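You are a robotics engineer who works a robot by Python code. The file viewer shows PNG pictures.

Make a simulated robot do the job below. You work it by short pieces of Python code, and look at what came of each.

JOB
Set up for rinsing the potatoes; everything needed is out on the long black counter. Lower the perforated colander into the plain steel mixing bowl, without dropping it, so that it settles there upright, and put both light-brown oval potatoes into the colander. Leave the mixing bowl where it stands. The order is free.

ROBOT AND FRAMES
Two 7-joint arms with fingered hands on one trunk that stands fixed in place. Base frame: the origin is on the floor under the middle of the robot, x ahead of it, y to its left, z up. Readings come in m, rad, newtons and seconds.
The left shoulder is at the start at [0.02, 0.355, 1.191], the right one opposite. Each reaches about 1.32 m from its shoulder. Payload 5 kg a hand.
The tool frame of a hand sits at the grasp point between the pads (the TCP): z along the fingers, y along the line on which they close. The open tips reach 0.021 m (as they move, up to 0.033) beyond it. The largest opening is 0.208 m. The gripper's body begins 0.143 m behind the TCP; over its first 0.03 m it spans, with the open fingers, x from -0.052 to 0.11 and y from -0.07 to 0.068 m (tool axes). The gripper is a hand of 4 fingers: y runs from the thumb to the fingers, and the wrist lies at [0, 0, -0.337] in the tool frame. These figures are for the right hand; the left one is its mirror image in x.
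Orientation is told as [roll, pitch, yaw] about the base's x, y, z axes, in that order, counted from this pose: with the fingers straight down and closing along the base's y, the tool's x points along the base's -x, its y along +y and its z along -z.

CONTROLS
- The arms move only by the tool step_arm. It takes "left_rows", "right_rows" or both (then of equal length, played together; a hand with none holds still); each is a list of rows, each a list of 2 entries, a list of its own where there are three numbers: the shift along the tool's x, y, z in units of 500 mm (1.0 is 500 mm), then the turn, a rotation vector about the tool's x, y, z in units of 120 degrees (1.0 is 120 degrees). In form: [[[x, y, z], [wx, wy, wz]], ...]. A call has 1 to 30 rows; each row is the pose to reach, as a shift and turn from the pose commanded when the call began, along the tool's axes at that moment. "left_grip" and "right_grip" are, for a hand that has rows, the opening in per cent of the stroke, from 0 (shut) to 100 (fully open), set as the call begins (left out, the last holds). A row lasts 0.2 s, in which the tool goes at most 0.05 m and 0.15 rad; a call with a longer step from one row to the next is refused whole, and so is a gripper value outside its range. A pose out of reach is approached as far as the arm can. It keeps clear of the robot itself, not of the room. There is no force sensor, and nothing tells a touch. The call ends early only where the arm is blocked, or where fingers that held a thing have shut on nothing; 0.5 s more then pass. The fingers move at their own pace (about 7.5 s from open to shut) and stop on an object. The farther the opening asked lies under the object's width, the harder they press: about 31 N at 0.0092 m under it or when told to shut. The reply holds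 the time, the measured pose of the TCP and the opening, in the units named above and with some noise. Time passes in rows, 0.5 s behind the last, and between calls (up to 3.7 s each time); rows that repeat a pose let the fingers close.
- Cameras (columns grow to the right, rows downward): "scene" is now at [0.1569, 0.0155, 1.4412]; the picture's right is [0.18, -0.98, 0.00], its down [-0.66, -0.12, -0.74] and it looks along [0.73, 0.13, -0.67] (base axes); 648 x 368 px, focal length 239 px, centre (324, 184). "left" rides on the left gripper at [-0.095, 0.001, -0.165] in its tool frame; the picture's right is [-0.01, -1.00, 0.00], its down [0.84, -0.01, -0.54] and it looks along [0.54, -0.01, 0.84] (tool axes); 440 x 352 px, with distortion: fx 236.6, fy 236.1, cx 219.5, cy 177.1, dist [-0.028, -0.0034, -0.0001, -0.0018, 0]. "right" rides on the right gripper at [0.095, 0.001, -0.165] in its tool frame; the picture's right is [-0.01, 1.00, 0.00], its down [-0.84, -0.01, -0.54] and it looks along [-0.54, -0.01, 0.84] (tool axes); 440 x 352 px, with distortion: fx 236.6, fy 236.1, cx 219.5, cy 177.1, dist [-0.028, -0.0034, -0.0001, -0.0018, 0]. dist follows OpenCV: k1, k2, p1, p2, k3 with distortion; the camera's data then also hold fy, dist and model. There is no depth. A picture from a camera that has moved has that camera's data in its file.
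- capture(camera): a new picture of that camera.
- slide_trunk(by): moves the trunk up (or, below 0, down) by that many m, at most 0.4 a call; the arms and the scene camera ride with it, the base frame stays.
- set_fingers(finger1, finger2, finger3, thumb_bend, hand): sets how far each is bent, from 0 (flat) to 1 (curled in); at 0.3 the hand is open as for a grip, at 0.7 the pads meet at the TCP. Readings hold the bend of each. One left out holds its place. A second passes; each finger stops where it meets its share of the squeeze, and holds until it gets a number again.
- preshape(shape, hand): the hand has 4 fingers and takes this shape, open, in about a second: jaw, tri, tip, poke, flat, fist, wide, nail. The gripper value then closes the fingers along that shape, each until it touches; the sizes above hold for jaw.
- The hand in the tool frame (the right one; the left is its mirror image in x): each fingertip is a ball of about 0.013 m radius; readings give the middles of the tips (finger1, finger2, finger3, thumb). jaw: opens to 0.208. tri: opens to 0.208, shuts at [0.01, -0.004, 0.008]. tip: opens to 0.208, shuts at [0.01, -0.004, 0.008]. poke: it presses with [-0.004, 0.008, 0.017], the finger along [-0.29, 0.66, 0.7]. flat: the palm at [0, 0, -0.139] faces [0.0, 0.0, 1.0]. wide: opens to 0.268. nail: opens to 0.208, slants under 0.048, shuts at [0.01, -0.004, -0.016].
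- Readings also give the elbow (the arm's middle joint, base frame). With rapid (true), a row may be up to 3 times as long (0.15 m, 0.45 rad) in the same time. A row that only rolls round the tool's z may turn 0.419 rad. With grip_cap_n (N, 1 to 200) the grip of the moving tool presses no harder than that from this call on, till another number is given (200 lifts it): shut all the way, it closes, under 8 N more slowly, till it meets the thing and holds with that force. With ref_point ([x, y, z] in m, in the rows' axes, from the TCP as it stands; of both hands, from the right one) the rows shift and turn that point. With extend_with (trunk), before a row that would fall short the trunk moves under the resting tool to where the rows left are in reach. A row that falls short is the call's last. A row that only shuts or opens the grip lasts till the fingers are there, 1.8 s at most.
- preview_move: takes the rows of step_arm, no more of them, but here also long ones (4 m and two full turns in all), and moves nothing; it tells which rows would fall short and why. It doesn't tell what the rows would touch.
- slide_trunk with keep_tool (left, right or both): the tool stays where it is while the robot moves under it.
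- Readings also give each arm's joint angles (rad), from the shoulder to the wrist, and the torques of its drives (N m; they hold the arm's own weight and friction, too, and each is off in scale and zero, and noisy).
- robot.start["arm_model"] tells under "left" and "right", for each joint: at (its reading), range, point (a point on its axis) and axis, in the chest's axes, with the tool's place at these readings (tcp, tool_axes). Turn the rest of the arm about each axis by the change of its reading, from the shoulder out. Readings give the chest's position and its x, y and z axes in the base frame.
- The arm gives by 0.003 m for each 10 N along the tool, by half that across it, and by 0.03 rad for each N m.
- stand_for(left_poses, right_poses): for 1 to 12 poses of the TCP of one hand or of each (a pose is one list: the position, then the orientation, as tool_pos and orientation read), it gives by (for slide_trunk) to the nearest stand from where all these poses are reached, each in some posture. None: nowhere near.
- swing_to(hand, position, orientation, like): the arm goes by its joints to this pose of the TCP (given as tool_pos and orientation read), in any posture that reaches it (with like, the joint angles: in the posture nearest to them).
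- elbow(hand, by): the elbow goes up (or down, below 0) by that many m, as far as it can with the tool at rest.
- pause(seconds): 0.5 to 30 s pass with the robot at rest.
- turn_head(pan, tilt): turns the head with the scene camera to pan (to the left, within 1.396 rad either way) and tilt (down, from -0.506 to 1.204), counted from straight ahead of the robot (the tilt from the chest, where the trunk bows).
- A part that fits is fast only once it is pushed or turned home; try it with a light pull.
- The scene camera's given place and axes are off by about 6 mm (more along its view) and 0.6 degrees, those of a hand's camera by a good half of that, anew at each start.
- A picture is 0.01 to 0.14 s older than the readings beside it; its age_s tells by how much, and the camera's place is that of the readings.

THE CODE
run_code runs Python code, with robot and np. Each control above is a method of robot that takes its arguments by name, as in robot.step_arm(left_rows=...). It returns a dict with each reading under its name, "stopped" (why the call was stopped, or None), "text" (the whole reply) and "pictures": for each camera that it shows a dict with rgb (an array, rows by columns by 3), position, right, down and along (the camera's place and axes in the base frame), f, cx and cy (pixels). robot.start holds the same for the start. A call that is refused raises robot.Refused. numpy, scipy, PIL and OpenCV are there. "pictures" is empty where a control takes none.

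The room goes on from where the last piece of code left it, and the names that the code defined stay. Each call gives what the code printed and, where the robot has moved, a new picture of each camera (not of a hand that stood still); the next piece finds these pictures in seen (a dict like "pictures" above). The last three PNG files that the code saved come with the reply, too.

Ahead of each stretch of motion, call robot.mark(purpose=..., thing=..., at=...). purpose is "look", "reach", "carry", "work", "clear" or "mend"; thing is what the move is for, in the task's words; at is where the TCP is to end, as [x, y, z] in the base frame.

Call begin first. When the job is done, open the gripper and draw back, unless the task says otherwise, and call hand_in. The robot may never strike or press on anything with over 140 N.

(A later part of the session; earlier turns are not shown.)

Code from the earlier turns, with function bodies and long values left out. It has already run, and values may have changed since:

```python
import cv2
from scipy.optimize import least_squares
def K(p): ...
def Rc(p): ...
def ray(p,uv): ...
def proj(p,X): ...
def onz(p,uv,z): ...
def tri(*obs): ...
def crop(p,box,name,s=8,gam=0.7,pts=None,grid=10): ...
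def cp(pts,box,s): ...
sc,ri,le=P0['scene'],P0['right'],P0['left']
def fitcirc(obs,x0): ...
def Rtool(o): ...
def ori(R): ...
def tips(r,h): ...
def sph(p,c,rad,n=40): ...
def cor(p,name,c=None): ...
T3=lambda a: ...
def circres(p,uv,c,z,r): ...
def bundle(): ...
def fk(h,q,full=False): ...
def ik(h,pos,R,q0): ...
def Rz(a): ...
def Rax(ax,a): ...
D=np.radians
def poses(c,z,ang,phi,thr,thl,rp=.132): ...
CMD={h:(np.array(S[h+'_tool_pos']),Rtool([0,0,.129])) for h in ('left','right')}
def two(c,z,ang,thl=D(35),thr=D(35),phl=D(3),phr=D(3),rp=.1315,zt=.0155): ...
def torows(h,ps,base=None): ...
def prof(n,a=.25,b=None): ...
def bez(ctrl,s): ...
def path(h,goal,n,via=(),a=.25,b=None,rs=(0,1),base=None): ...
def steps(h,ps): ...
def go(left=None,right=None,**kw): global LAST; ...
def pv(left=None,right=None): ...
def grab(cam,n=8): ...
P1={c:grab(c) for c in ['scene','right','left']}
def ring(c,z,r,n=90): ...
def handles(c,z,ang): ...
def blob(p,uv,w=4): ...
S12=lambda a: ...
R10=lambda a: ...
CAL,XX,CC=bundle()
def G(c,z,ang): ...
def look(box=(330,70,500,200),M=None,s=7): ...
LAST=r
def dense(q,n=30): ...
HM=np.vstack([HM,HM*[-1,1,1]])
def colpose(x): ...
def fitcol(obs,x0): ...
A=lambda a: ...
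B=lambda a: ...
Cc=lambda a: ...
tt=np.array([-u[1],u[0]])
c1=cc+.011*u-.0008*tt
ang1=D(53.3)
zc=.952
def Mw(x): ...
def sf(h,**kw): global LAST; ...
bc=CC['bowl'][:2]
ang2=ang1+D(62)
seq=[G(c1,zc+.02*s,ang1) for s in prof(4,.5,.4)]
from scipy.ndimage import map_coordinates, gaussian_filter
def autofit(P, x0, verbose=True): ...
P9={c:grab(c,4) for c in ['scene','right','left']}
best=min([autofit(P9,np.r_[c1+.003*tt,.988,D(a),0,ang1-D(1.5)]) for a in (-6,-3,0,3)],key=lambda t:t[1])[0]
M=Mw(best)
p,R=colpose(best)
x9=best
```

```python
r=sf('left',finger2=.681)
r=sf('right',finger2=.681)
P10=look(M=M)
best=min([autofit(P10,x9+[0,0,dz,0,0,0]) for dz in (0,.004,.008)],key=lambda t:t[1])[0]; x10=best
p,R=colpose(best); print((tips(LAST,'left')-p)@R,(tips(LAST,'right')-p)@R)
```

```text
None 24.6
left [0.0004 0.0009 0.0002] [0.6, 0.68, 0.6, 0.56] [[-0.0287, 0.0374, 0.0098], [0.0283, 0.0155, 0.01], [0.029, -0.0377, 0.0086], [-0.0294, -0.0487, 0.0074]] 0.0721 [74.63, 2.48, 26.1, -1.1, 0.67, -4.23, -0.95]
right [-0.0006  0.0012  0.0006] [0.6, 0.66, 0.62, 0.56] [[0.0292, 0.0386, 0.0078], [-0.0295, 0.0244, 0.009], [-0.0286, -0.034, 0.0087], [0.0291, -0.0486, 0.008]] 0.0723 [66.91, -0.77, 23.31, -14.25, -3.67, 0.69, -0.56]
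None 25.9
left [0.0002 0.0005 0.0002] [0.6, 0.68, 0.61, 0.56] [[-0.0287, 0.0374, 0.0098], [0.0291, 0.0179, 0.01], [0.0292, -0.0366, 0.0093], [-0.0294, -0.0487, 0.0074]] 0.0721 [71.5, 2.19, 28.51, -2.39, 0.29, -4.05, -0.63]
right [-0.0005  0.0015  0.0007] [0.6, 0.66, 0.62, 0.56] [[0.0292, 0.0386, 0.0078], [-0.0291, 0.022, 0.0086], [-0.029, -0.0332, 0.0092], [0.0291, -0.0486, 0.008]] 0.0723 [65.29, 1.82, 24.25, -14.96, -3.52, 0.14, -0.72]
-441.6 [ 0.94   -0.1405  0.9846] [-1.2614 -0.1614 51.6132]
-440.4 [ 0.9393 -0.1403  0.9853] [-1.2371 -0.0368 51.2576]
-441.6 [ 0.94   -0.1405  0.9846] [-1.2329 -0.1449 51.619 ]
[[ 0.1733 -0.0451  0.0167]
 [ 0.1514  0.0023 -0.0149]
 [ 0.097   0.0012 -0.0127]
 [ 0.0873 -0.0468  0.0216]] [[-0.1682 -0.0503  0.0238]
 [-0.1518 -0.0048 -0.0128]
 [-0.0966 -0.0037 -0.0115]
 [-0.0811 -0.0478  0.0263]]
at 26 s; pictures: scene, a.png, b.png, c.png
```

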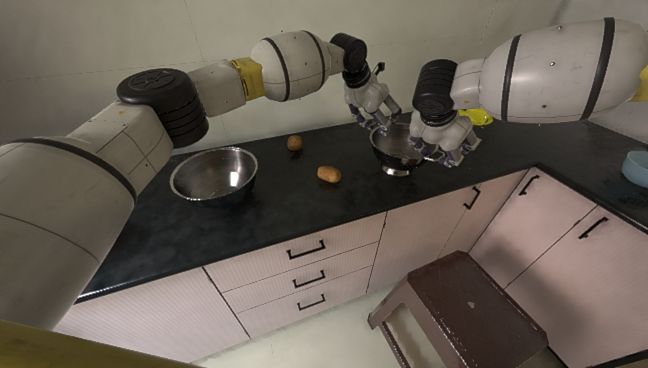

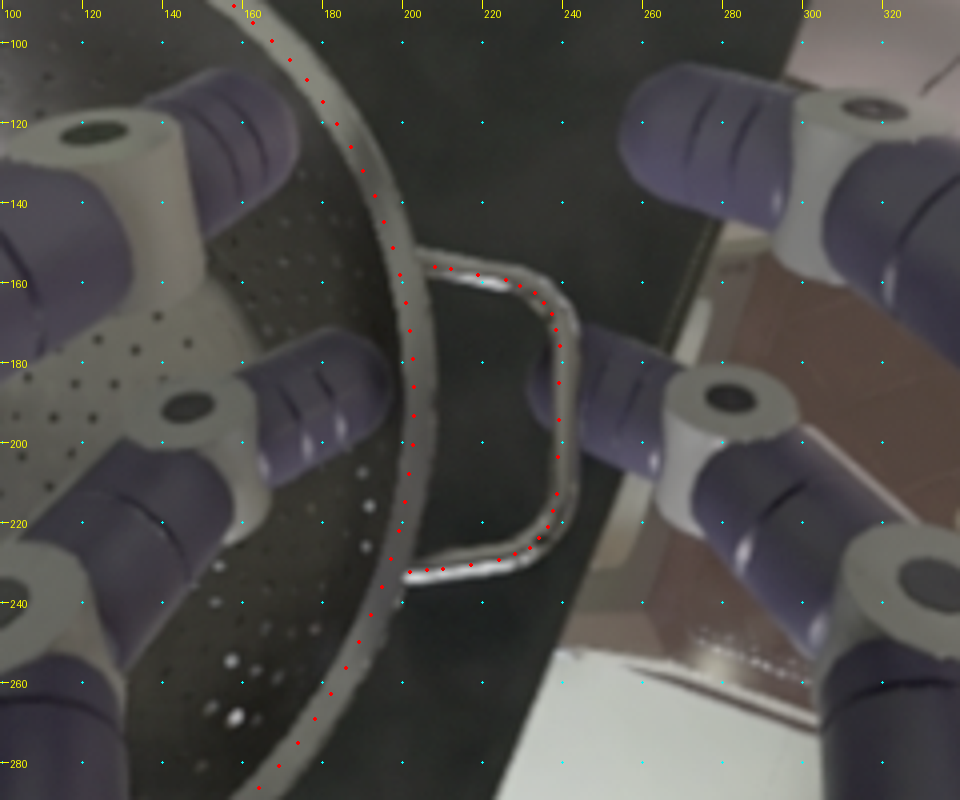

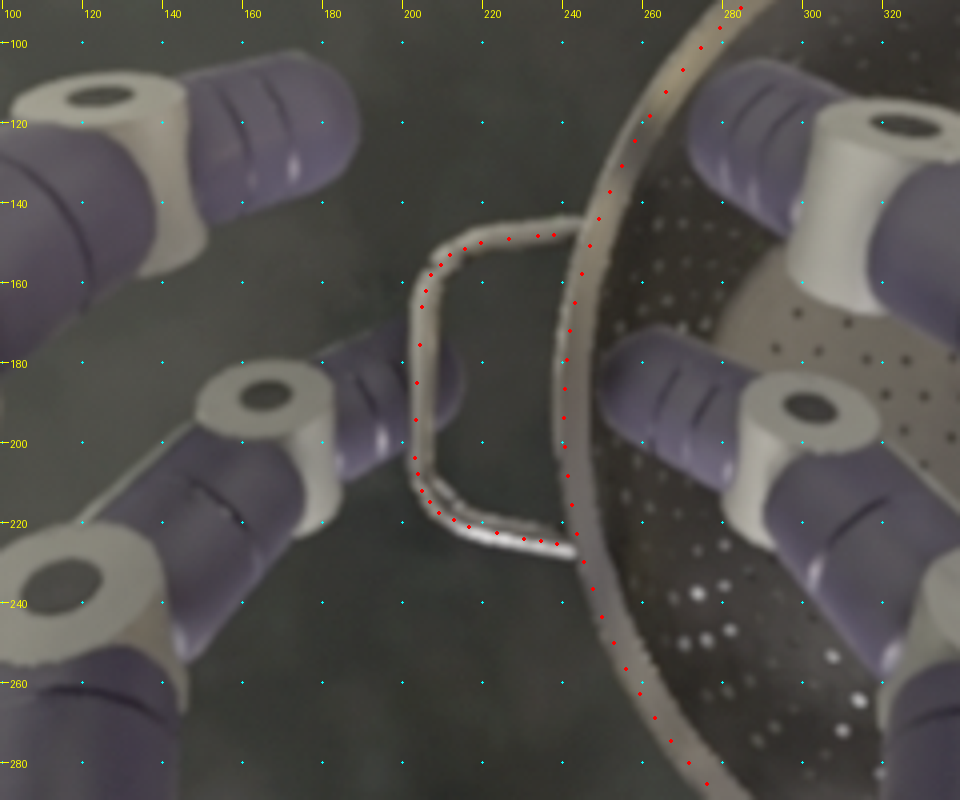

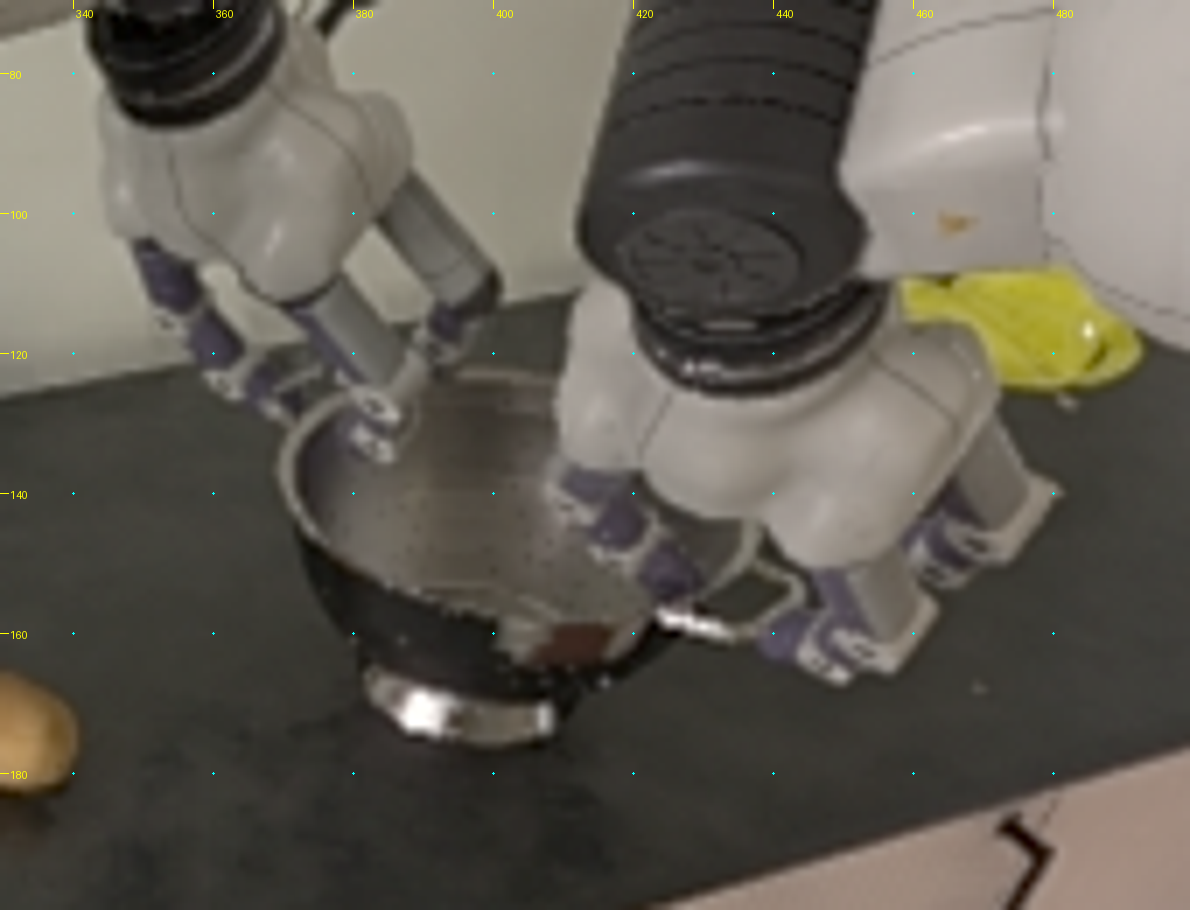

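```python
Ld=np.linalg.norm(bc-c1)
s=prof(30,.35,.4)
Q=bez([[0,zc+.02],[0,1.09],[.15,1.12],[Ld*.6,1.13],[Ld*.9,1.13],[Ld,1.12],[Ld,1.065]],s)
f=Q[:,0]/Ld
seq=[G(c1+(bc-c1)*a,z,ang1+(ang2-ang1)*a) for a,z in zip(f,Q[:,1])]
pl=[q[0] for q in seq];pr=[q[1] for q in seq]
print(np.c_[Ld-Q[:,0],Q[:,1]-.113].T.round(3)); print(steps('left',pl),steps('right',pr))
t=pv(pl,pr); print(t)
ext=seq[2::3]+[G(bc,z,ang2) for z in (1.02,.99,.96,.95)]
t2=pv([q[0] for q in ext],[q[1] for q in ext]); print(t2)
```

```text
[[0.652 0.652 0.652 0.651 0.647 0.637 0.619 0.593 0.56  0.524 0.485 0.447 0.408 0.369 0.33  0.29  0.251 0.212 0.173 0.135 0.1   0.068 0.042 0.021
  0.008 0.002 0.    0.    0.    0.   ]
 [0.859 0.861 0.867 0.876 0.891 0.91  0.93  0.948 0.963 0.974 0.984 0.991 0.996 1.001 1.004 1.006 1.008 1.009 1.008 1.007 1.005 1.001 0.995 0.986
  0.976 0.965 0.958 0.954 0.952 0.952]]
(np.float64(0.046339514006664494), 0.0652471819235587) (np.float64(0.038563338763817234), 0.06524718192355872)
every row is in reach
every row is in reach
at 26 s; pictures: scene
```

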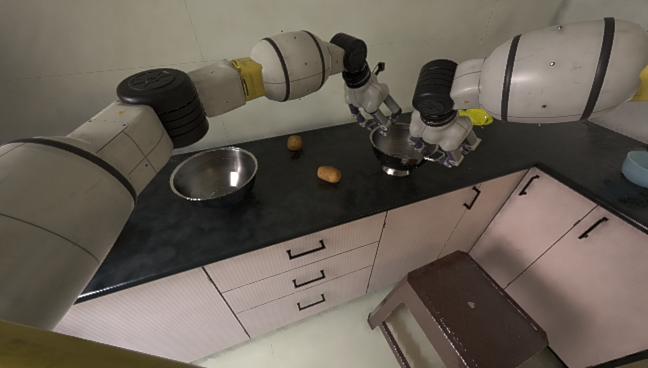

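```python
robot.mark(purpose='carry',thing='colander',at=list(map(float,G(bc,zc+.012,ang2)[1][0])))
r=go(pl,pr)
P11={c:grab(c,4) for c in ['scene','right','left']}
P11={c:grab(c,4) for c in ['scene','right','left']}
best=min([autofit(P11,np.r_[bc,1.065+.0126,D(a),0,ang2-D(1.7)]) for a in (-3,-1,1)],key=lambda t:t[1])[0]; x11=best
p,R=colpose(best); print((tips(LAST,'left')-p)@R,(tips(LAST,'right')-p)@R)
M=np.vstack([Mw(best),ring(bc,.970,.1275,120)])
crop(P11['right'],(0,40,300,330),'a.png',5,grid=20,pts=proj(cor(P11['right'],'right'),M))
crop(P11['left'],(140,30,440,330),'b.png',5,grid=20,pts=proj(cor(P11['left'],'left'),M))
crop(P11['scene'],(110,80,310,230),'c.png',7,grid=20,pts=proj(cor(P11['scene'],'scene'),M))
```

```text
stopped: None t 33.1
left pos [0.6333, 0.5825, 1.0894] err [-0.0014  0.0006  0.0012] rot err [-0.0003  0.0005  0.0031] w 0.0722
  bend [0.6, 0.67, 0.61, 0.56] tips [[-0.0287, 0.0374, 0.0098], [0.0285, 0.0192, 0.0083], [0.029, -0.0352, 0.0089], [-0.0294, -0.0487, 0.0074]]
  q [2.105, 1.36, -1.738, 2.246, -1.848, 1.593, -0.279] tau [29.19, -17.26, 28.97, -3.76, -2.74, -2.53, -0.53]
right pos [0.7458, 0.3409, 1.0909] err [-0.0003 -0.0003  0.0011] rot err [ 0.0027  0.001  -0.0006] w 0.0724
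  bend [0.6, 0.68, 0.61, 0.56] tips [[0.0292, 0.0386, 0.0078], [-0.0295, 0.0181, 0.0089], [-0.0288, -0.0363, 0.0086], [0.0291, -0.0486, 0.008]]
  q [2.004, -0.195, -1.737, 1.332, -1.74, 1.105, -0.342] tau [59.72, 17.28, 25.15, -16.51, -3.03, -1.99, -0.48]
-442.4 [0.6736 0.4527 1.0787] [ -0.825    0.9271 113.531 ]
-442.3 [0.6737 0.4529 1.0785] [ -0.8336   0.895  113.5203]
-442.4 [0.6736 0.4527 1.0787] [ -0.8443   0.9436 113.5223]
[[ 0.1733 -0.043   0.0203]
 [ 0.1532  0.0045 -0.0104]
 [ 0.0988  0.0027 -0.0106]
 [ 0.0873 -0.0452  0.0235]] [[-0.1698 -0.0505  0.0203]
 [-0.1489 -0.0051 -0.0166]
 [-0.0946 -0.0038 -0.0135]
 [-0.0827 -0.0479  0.0241]]
at 33 s; pictures: scene, right, left, a.png, b.png, c.png
```

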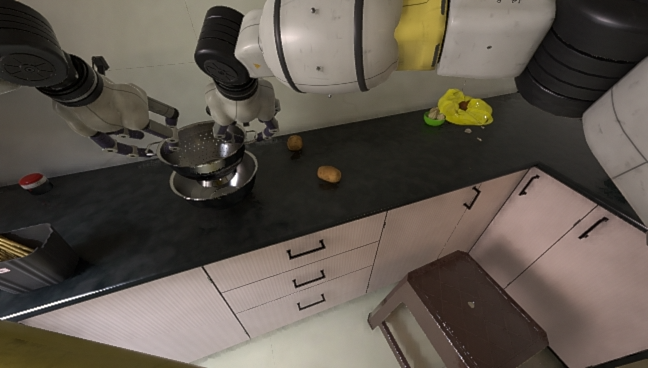

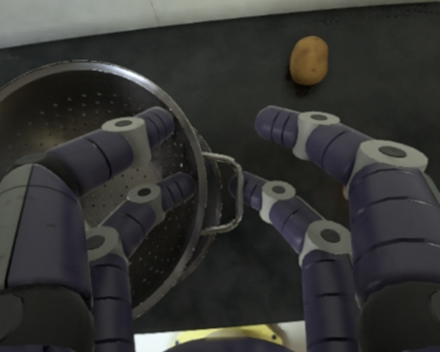

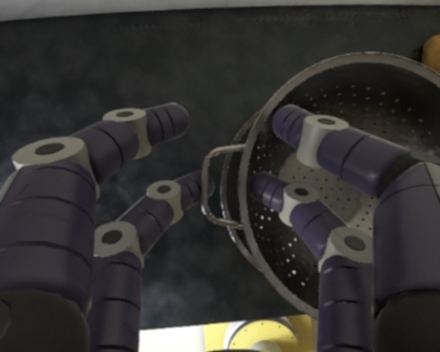

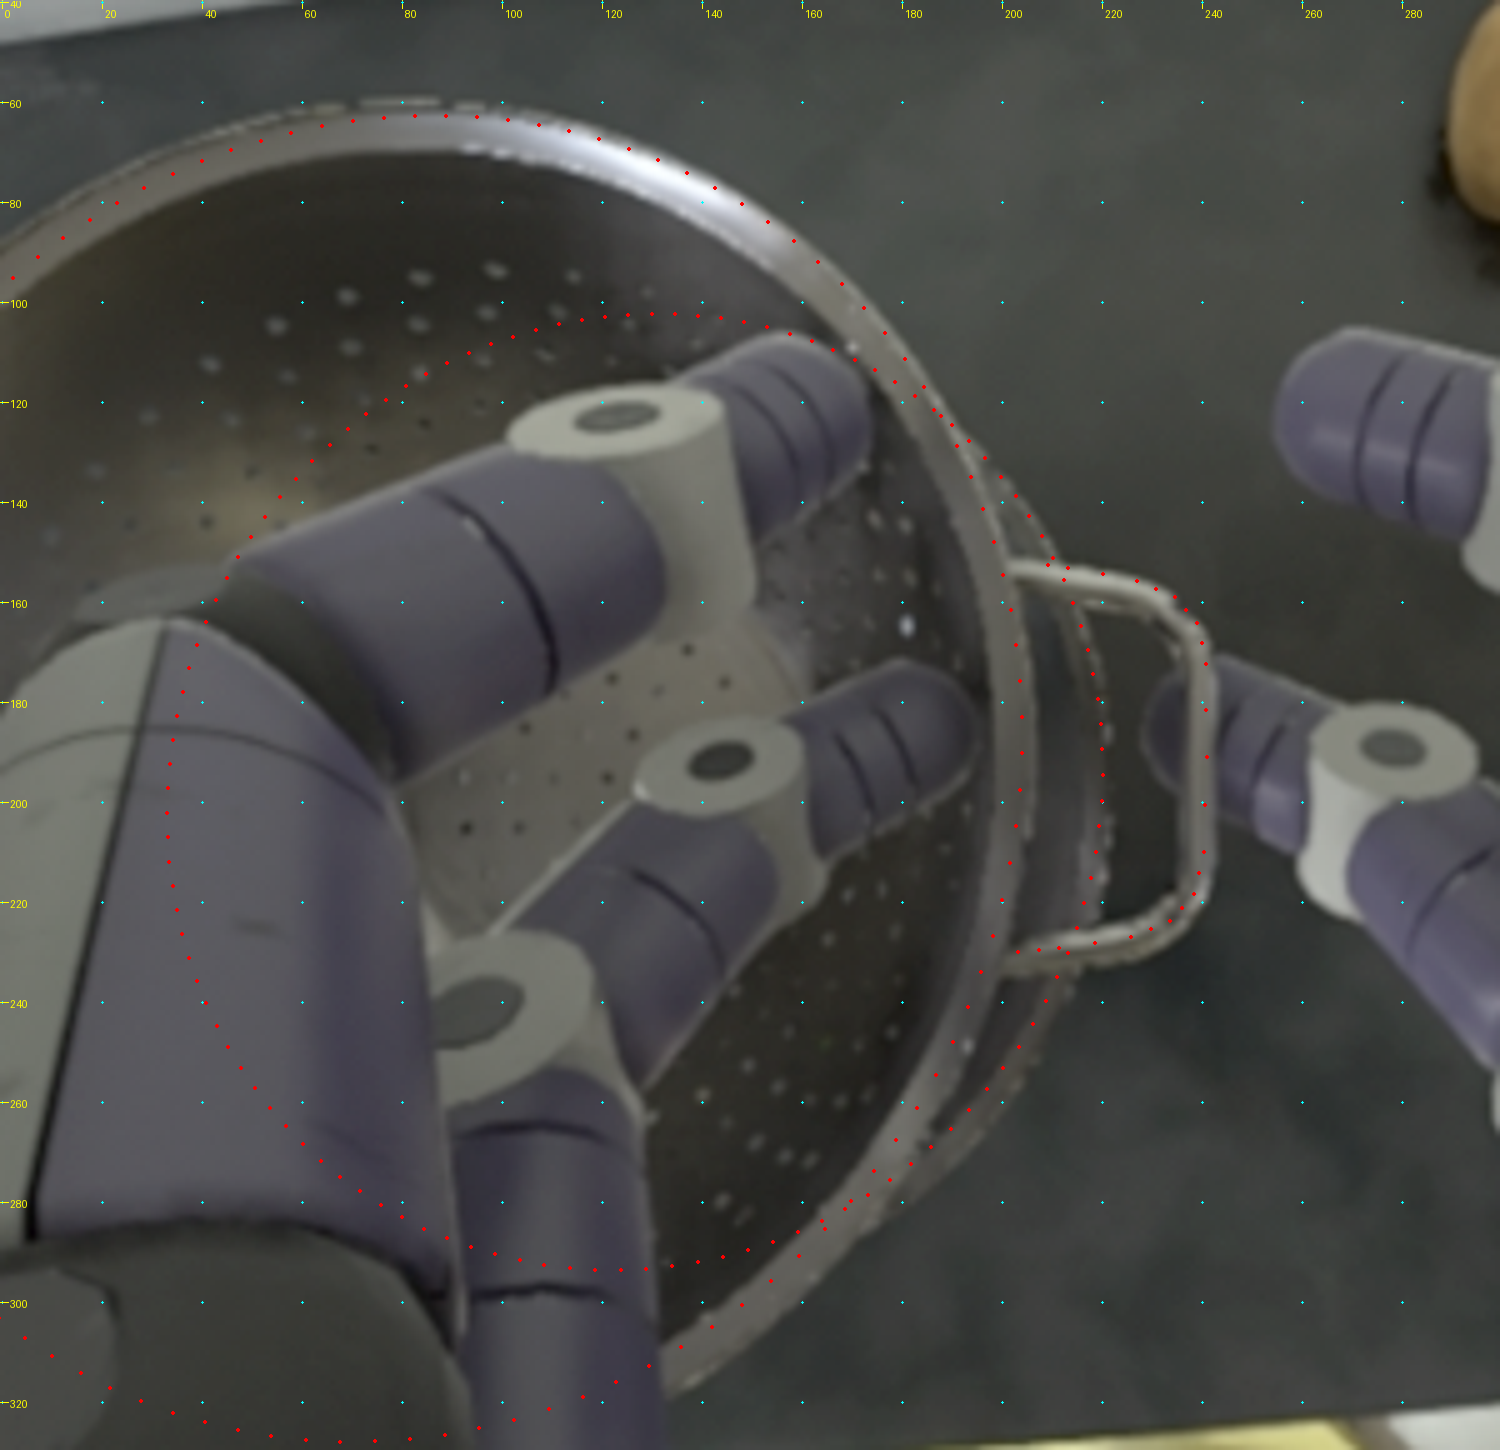

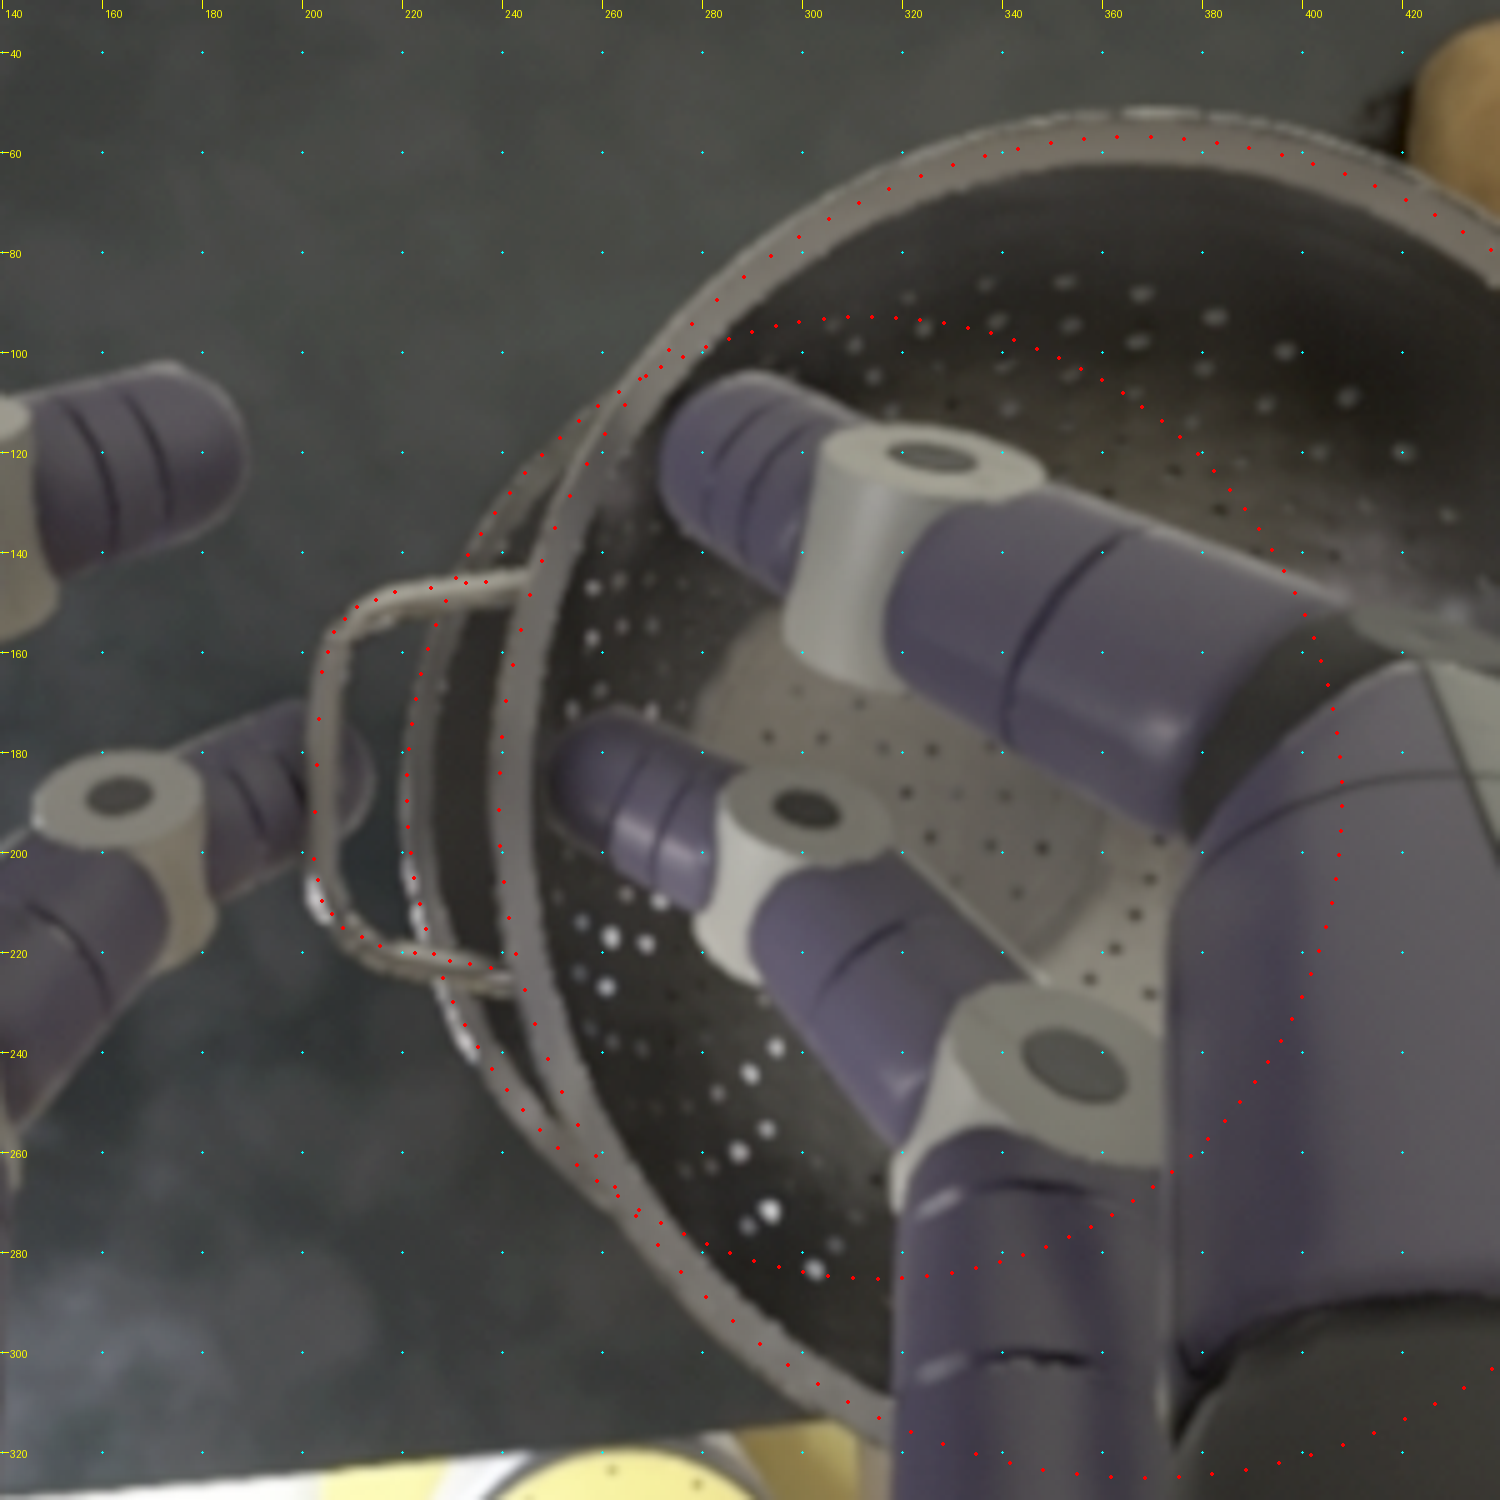

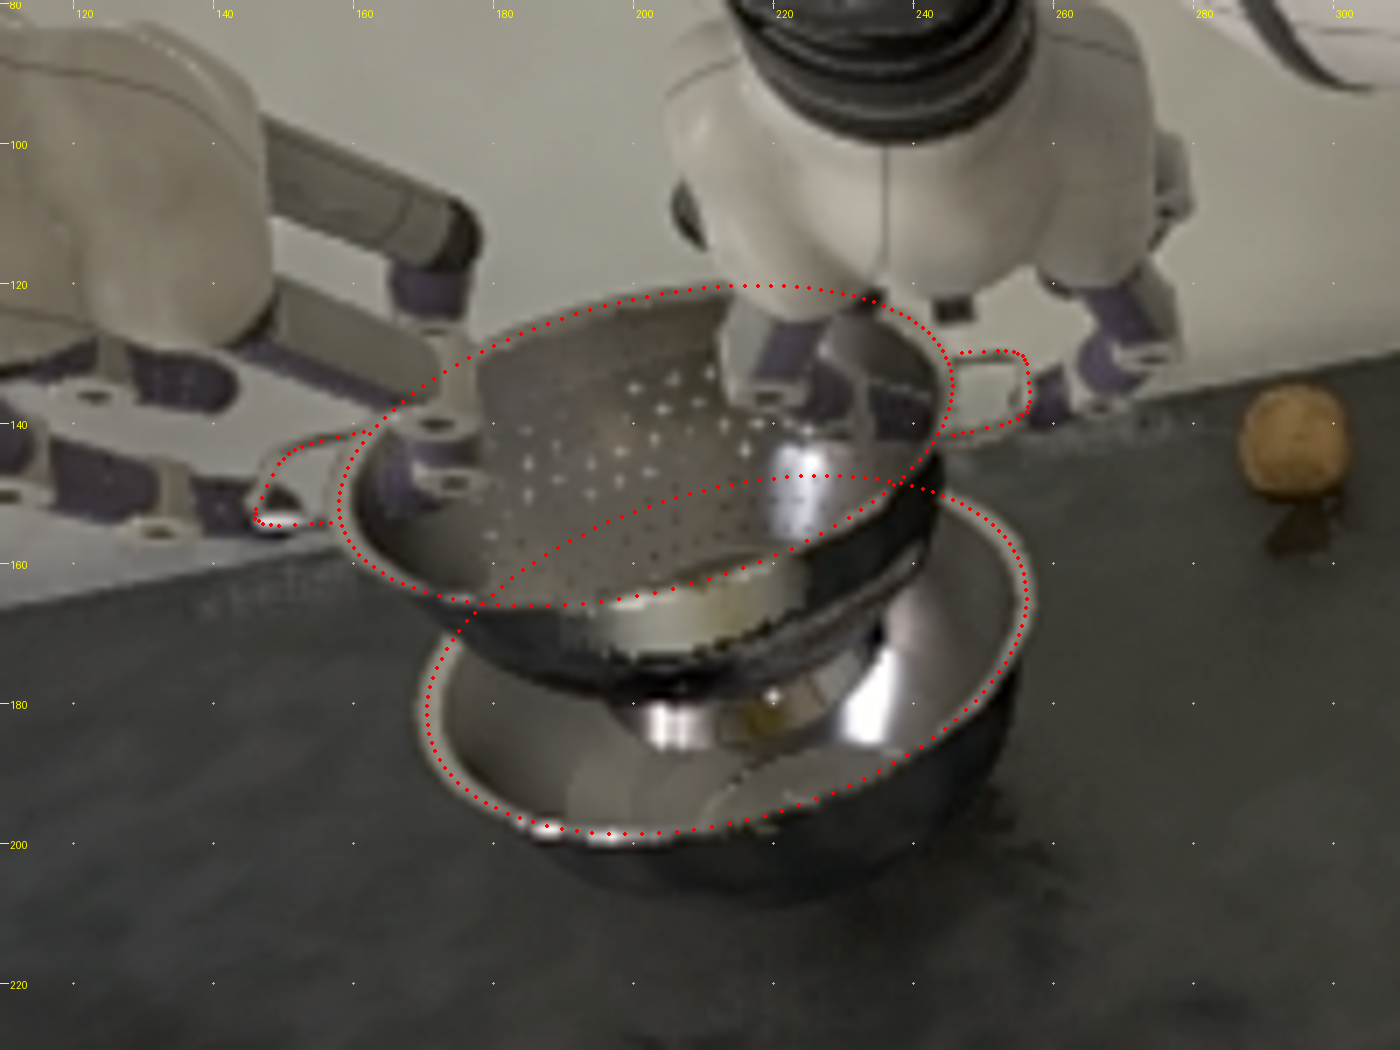

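```python
c2=bc+[-.0005,.001]; z2=.960
seq=[G(bc+(c2-bc)*a,1.065+(z2-1.065)*a,ang2) for a in prof(14,.25,.7)]
r=go([q[0] for q in seq],[q[1] for q in seq])
P12={c:grab(c,2) for c in ['scene','right','left']}
P12={c:grab(c,4) for c in ['scene','right','left']}
best=min([autofit(P12,np.r_[bc,z,0,0,ang2-D(1.7)]) for z in (.975,.98,.985)],key=lambda t:t[1])[0]; x12=best
p,R=colpose(best); print((tips(LAST,'left')-p)@R,(tips(LAST,'right')-p)@R)
M=np.vstack([Mw(best),ring(bc,.970,.1275,120)])
crop(P12['right'],(0,40,300,330),'a.png',5,grid=20,pts=proj(cor(P12['right'],'right'),M))
crop(P12['left'],(140,30,440,330),'b.png',5,grid=20,pts=proj(cor(P12['left'],'left'),M))
crop(P12['scene'],(130,110,290,220),'c.png',9,grid=20)
```

```text
stopped: None t 36.3
left pos [0.6337, 0.5815, 0.9835] err [-0.0005 -0.0014  0.0003] rot err [-0.0019  0.002   0.0035] w 0.0722
  bend [0.6, 0.68, 0.61, 0.56] tips [[-0.0287, 0.0374, 0.0098], [0.029, 0.0185, 0.0078], [0.0291, -0.0351, 0.0087], [-0.0294, -0.0487, 0.0074]]
  q [1.997, 1.4, -1.859, 2.307, -2.021, 1.459, -0.199] tau [27.62, -11.42, 25.73, -3.42, -2.86, -0.54, -0.91]
right pos [0.7465, 0.3428, 0.9848] err [0.0009 0.0006 0.    ] rot err [ 0.003   0.0023 -0.0029] w 0.0724
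  bend [0.6, 0.68, 0.61, 0.56] tips [[0.0292, 0.0386, 0.0078], [-0.0295, 0.0181, 0.0089], [-0.0286, -0.0386, 0.0086], [0.0291, -0.0486, 0.008]]
  q [1.915, -0.218, -1.838, 1.375, -1.855, 1.03, -0.223] tau [57.66, 12.97, 20.91, -16.24, -2.8, -0.63, -0.68]
-422.8 [0.6718 0.4549 0.9835] [ -0.5624  -0.1894 114.7014]
-422.8 [0.6718 0.4549 0.9836] [ -0.5579  -0.1688 114.6842]
-422.8 [0.6718 0.4549 0.9836] [ -0.561   -0.1932 114.6812]
[[ 0.169  -0.0469  0.0063]
 [ 0.1484  0.0016 -0.024 ]
 [ 0.0948  0.0004 -0.0232]
 [ 0.083  -0.0474  0.0112]] [[-0.1718 -0.0489  0.013 ]
 [-0.1506 -0.0041 -0.0246]
 [-0.094  -0.0041 -0.0223]
 [-0.0846 -0.0483  0.0151]]
at 36 s; pictures: scene, right, left, a.png, b.png, c.png
```

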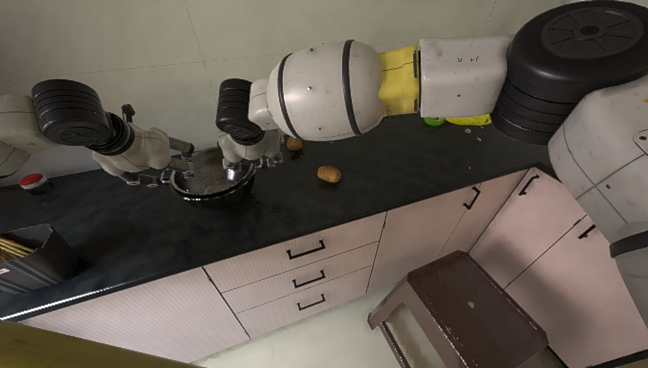

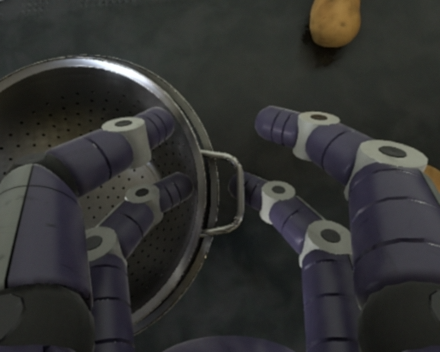

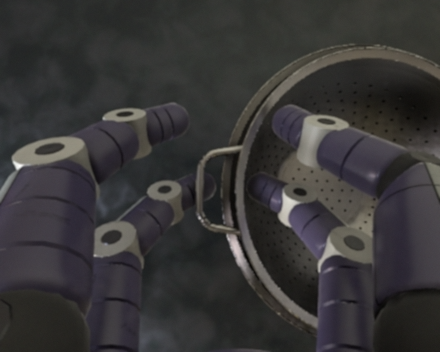

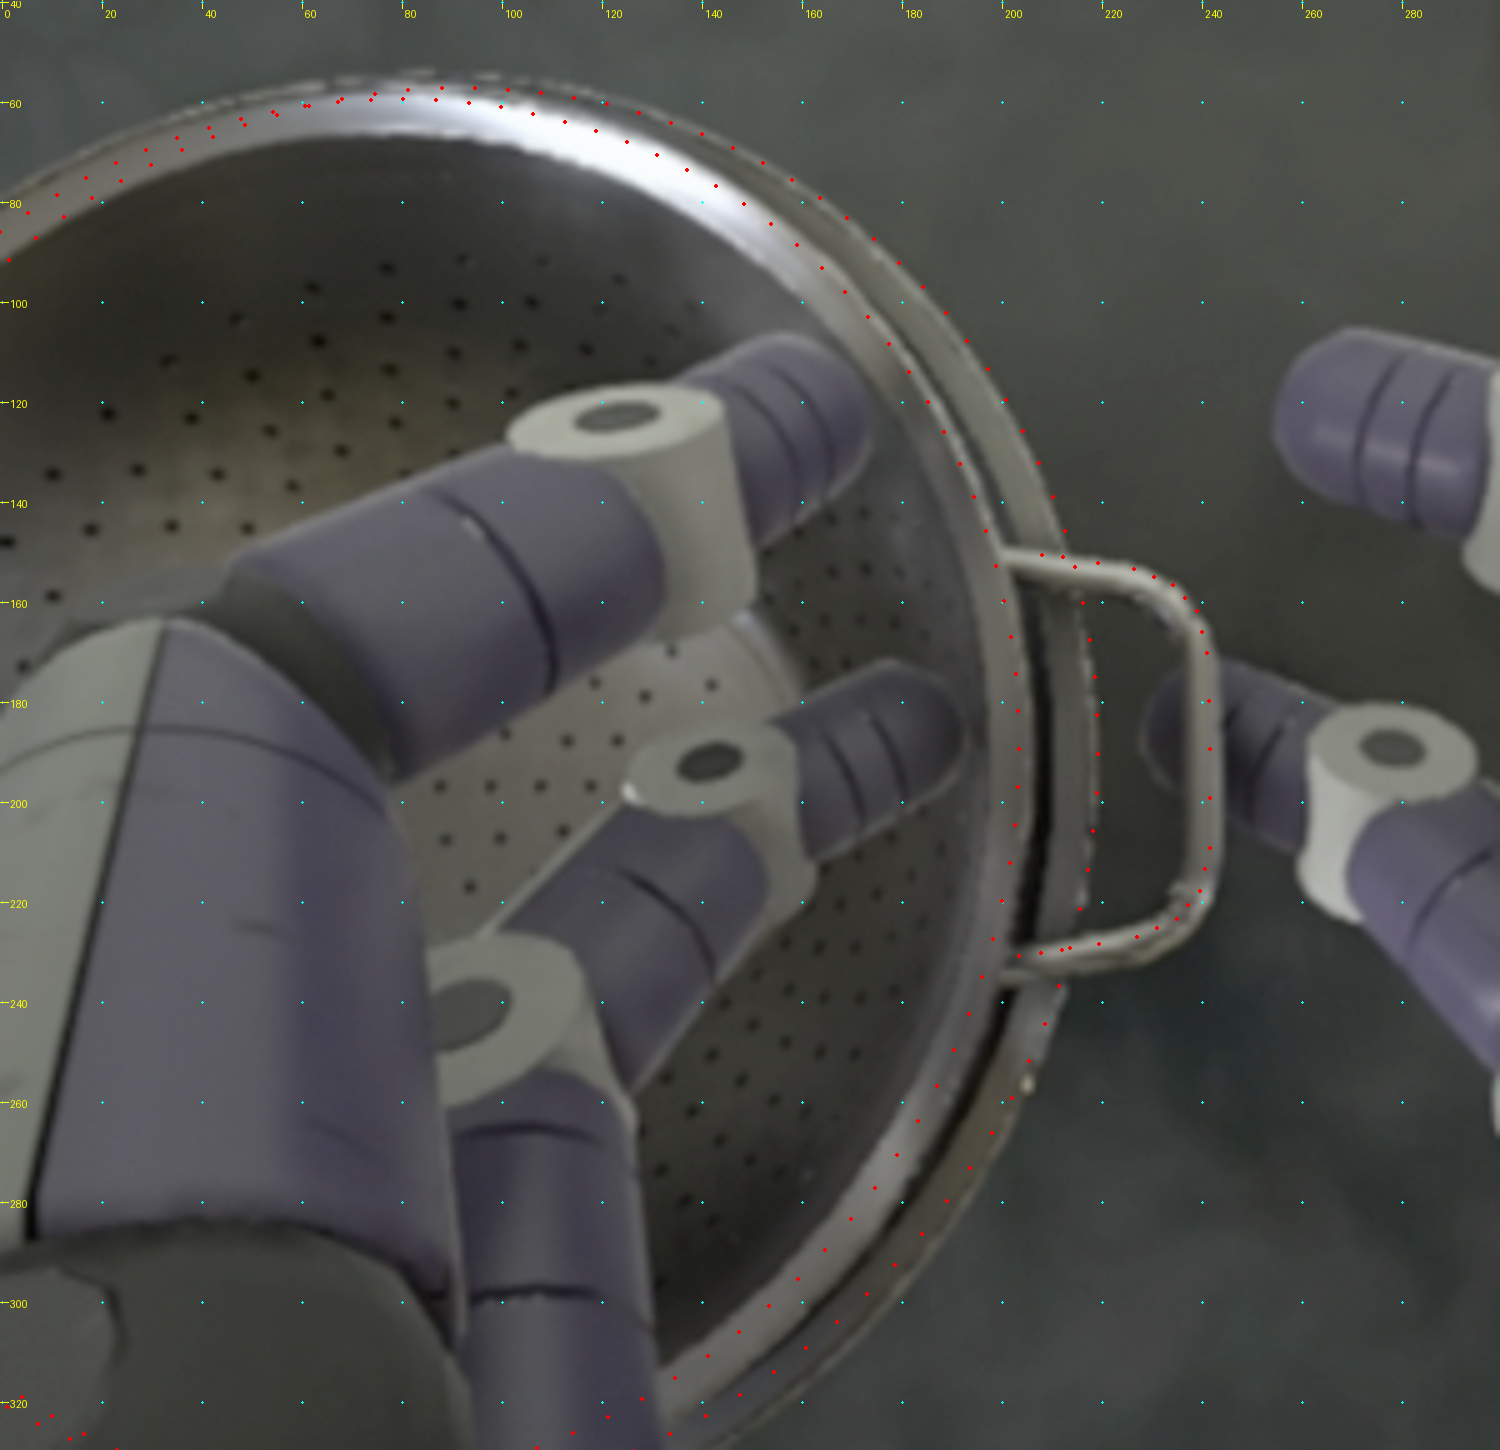

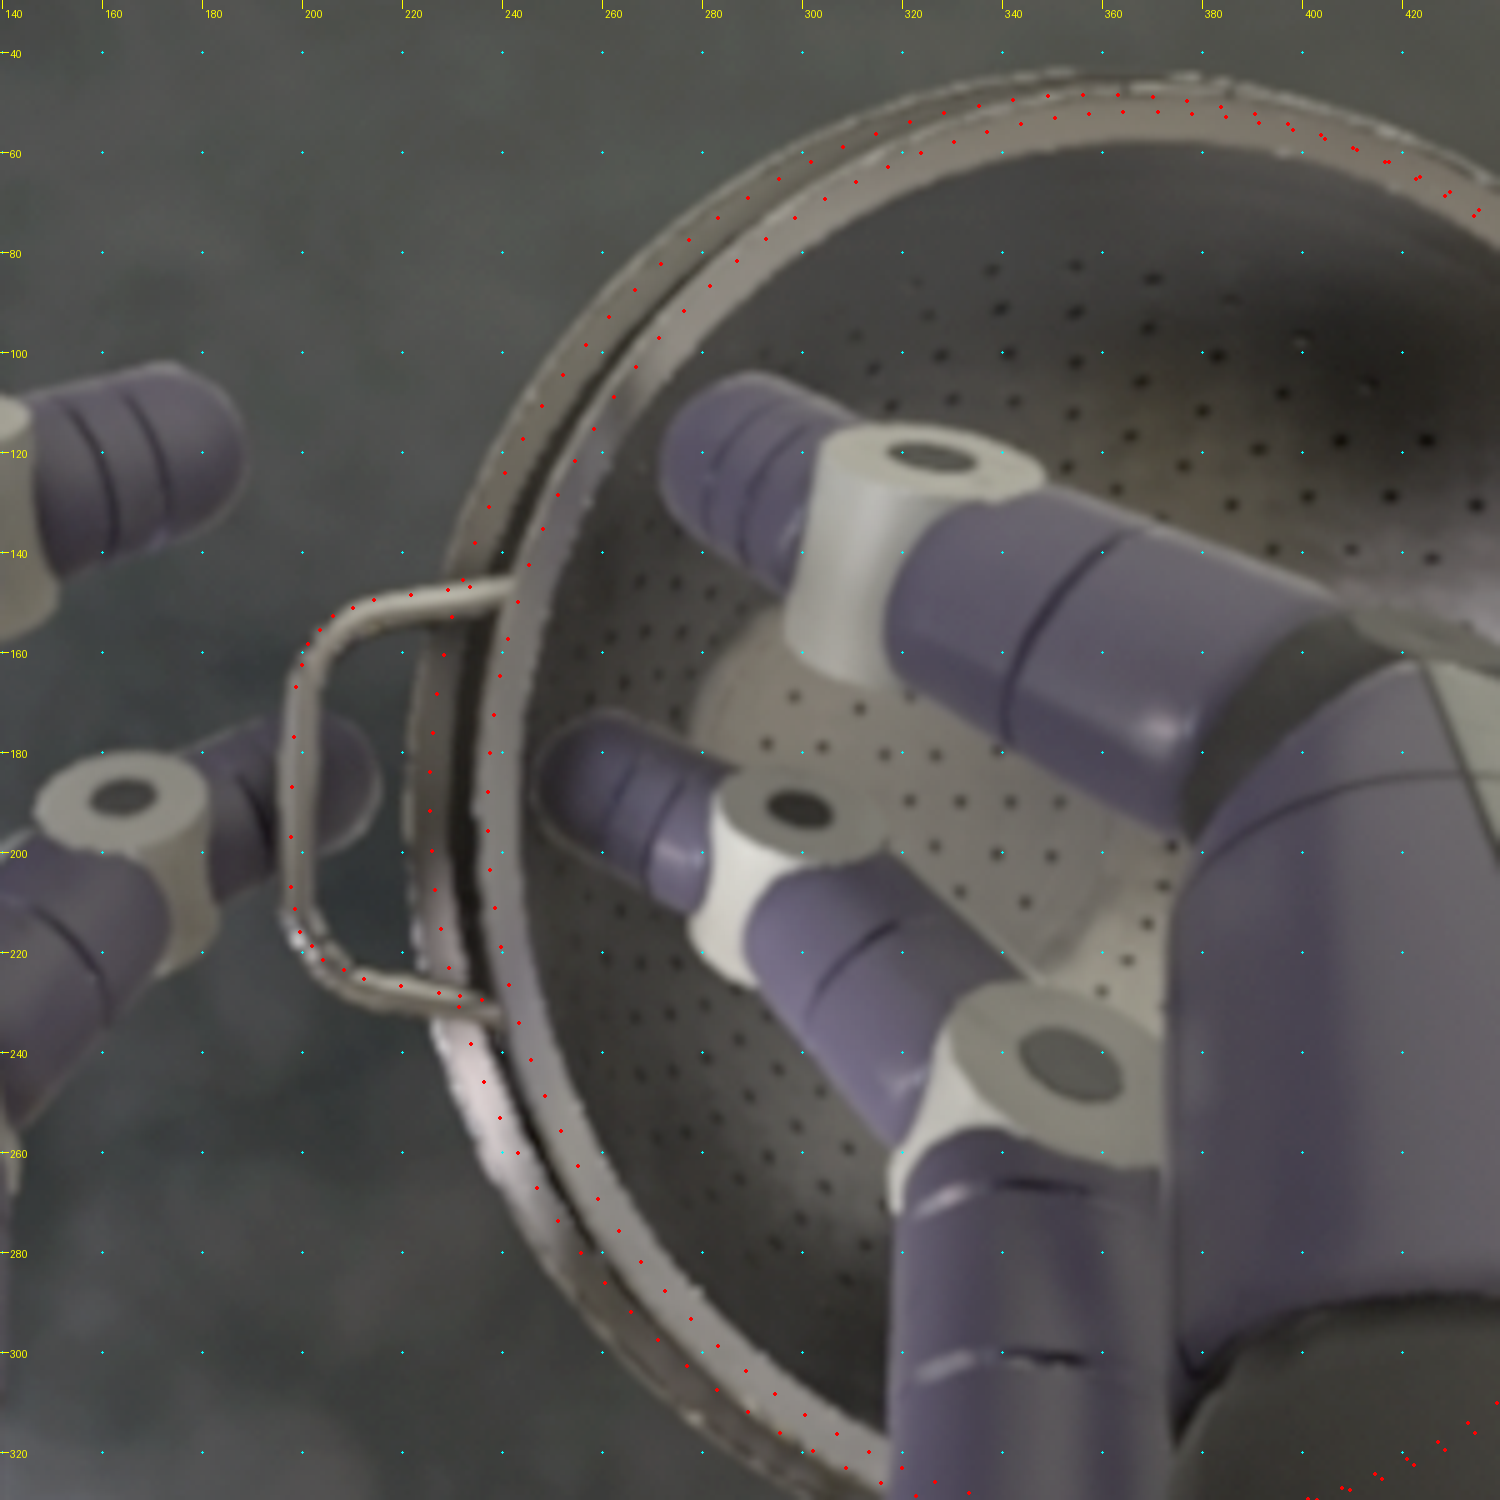

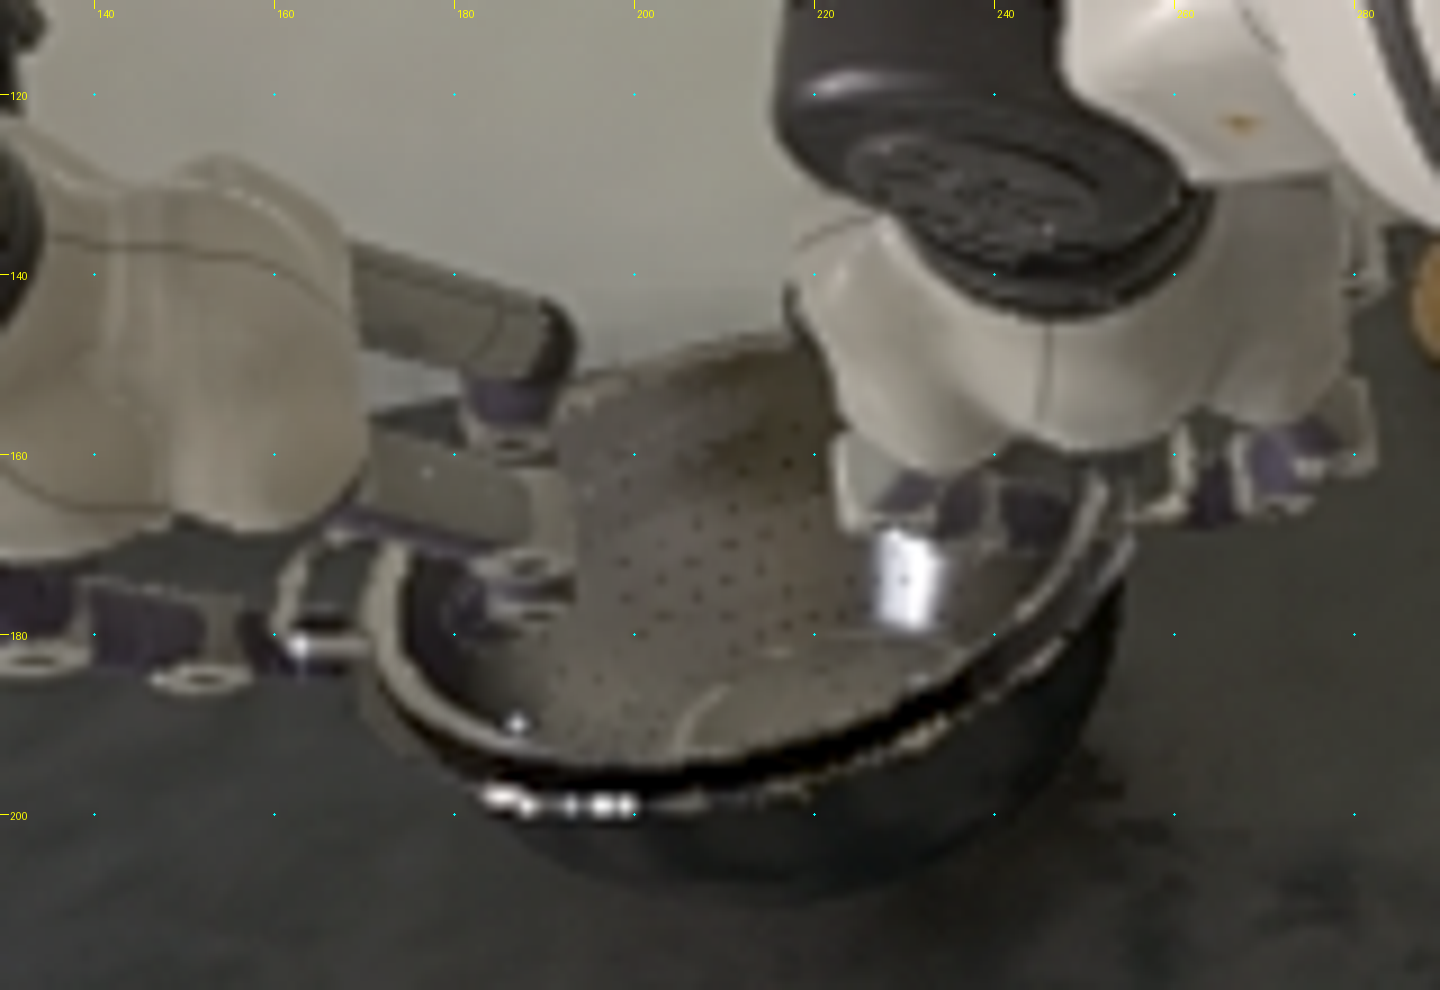

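```python
def seg(p,seed,s=4):
    a=cv2.resize(p['rgb'],None,fx=s,fy=s,interpolation=cv2.INTER_CUBIC).astype(float); d=a[...,0]-a[...,2]
    u,v=(np.array(seed)*s).astype(int); th=.42*np.median(d[v-8:v+8,u-8:u+8]); n,l=cv2.connectedComponents((d>th).astype(np.uint8))
    c=max(cv2.findContours((l==l[v,u]).astype(np.uint8),cv2.RETR_EXTERNAL,cv2.CHAIN_APPROX_NONE)[0],key=len)[:,0]
    c=(c+.5)/s-.5; H,W=p['rgb'].shape[:2]; c=c[(c[:,0]>1)&(c[:,1]>1)&(c[:,0]<W-2)&(c[:,1]<H-4)]
    return c[::max(1,len(c)//50)]
def fitell(obs,x0):
    def res(x):
        R=Rz(x[6]); r=[]
        for p,uv in obs:
            o=(p['position']-x[:3])@R/x[3:6]; d=ray(p,uv)@R/x[3:6]; d/=np.linalg.norm(d,axis=1,keepdims=True)
            r.append((np.linalg.norm(np.cross(o,d),axis=1)-1)*.03*p['f']/np.linalg.norm(p['position']-x[:3]))
        r.append([(x[5]-x[4]*.92)/.002])
        return np.concatenate(r)
    o=least_squares(res,x0,loss='soft_l1',x_scale=[.01]*6+[.3]); print('rms',np.sqrt(np.mean(o.fun**2)).round(2),o.x[:3],o.x[3:6],np.degrees(o.x[6])); return o.x
s0,r0=cor(sc,'scene'),cor(ri,'right'); r11=cor(P11['right'],'right'); r12=cor(P12['right'],'right'); l1=cor(P1['left'],'left')
e2=fitell([(s0,seg(sc,(294,142))),(r11,seg(r11,(309,60))),(r12,seg(r12,(334,20)))],[1.017,.297,.875,.038,.027,.025,.4])
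e1=fitell([(s0,seg(sc,(329,173))),(r0,seg(ri,(323,162))),(l1,seg(l1,(200,333)))],[.83,.113,.875,.038,.027,.025,1.1])
crop(r11,(270,20,350,100),'a.png',8); crop(l1,(150,290,250,352),'b.png',8)
W=np.vstack([onz(r11,[(0,48),(160,27),(400,3)],.849),onz(s0,[cp((0,262),(160,125),8),cp((1400,5),(160,125),8)],.849)]); print(W, W[:,:2]@[.863,.505])
```

```text
rms 0.47 [1.0193 0.2971 0.8747] [0.0461 0.0343 0.0267] 16.22695027587243
rms 0.54 [0.8314 0.1141 0.873 ] [0.049  0.0341 0.025 ] 71.83222265639192
[[0.8171 0.8985 0.849 ]
 [0.9883 0.5969 0.849 ]
 [1.2363 0.1714 0.849 ]
 [0.8477 0.8433 0.849 ]
 [1.249  0.1489 0.849 ]] [1.1589 1.1543 1.1535 1.1574 1.153 ]
at 36 s; pictures: a.png, b.png
```

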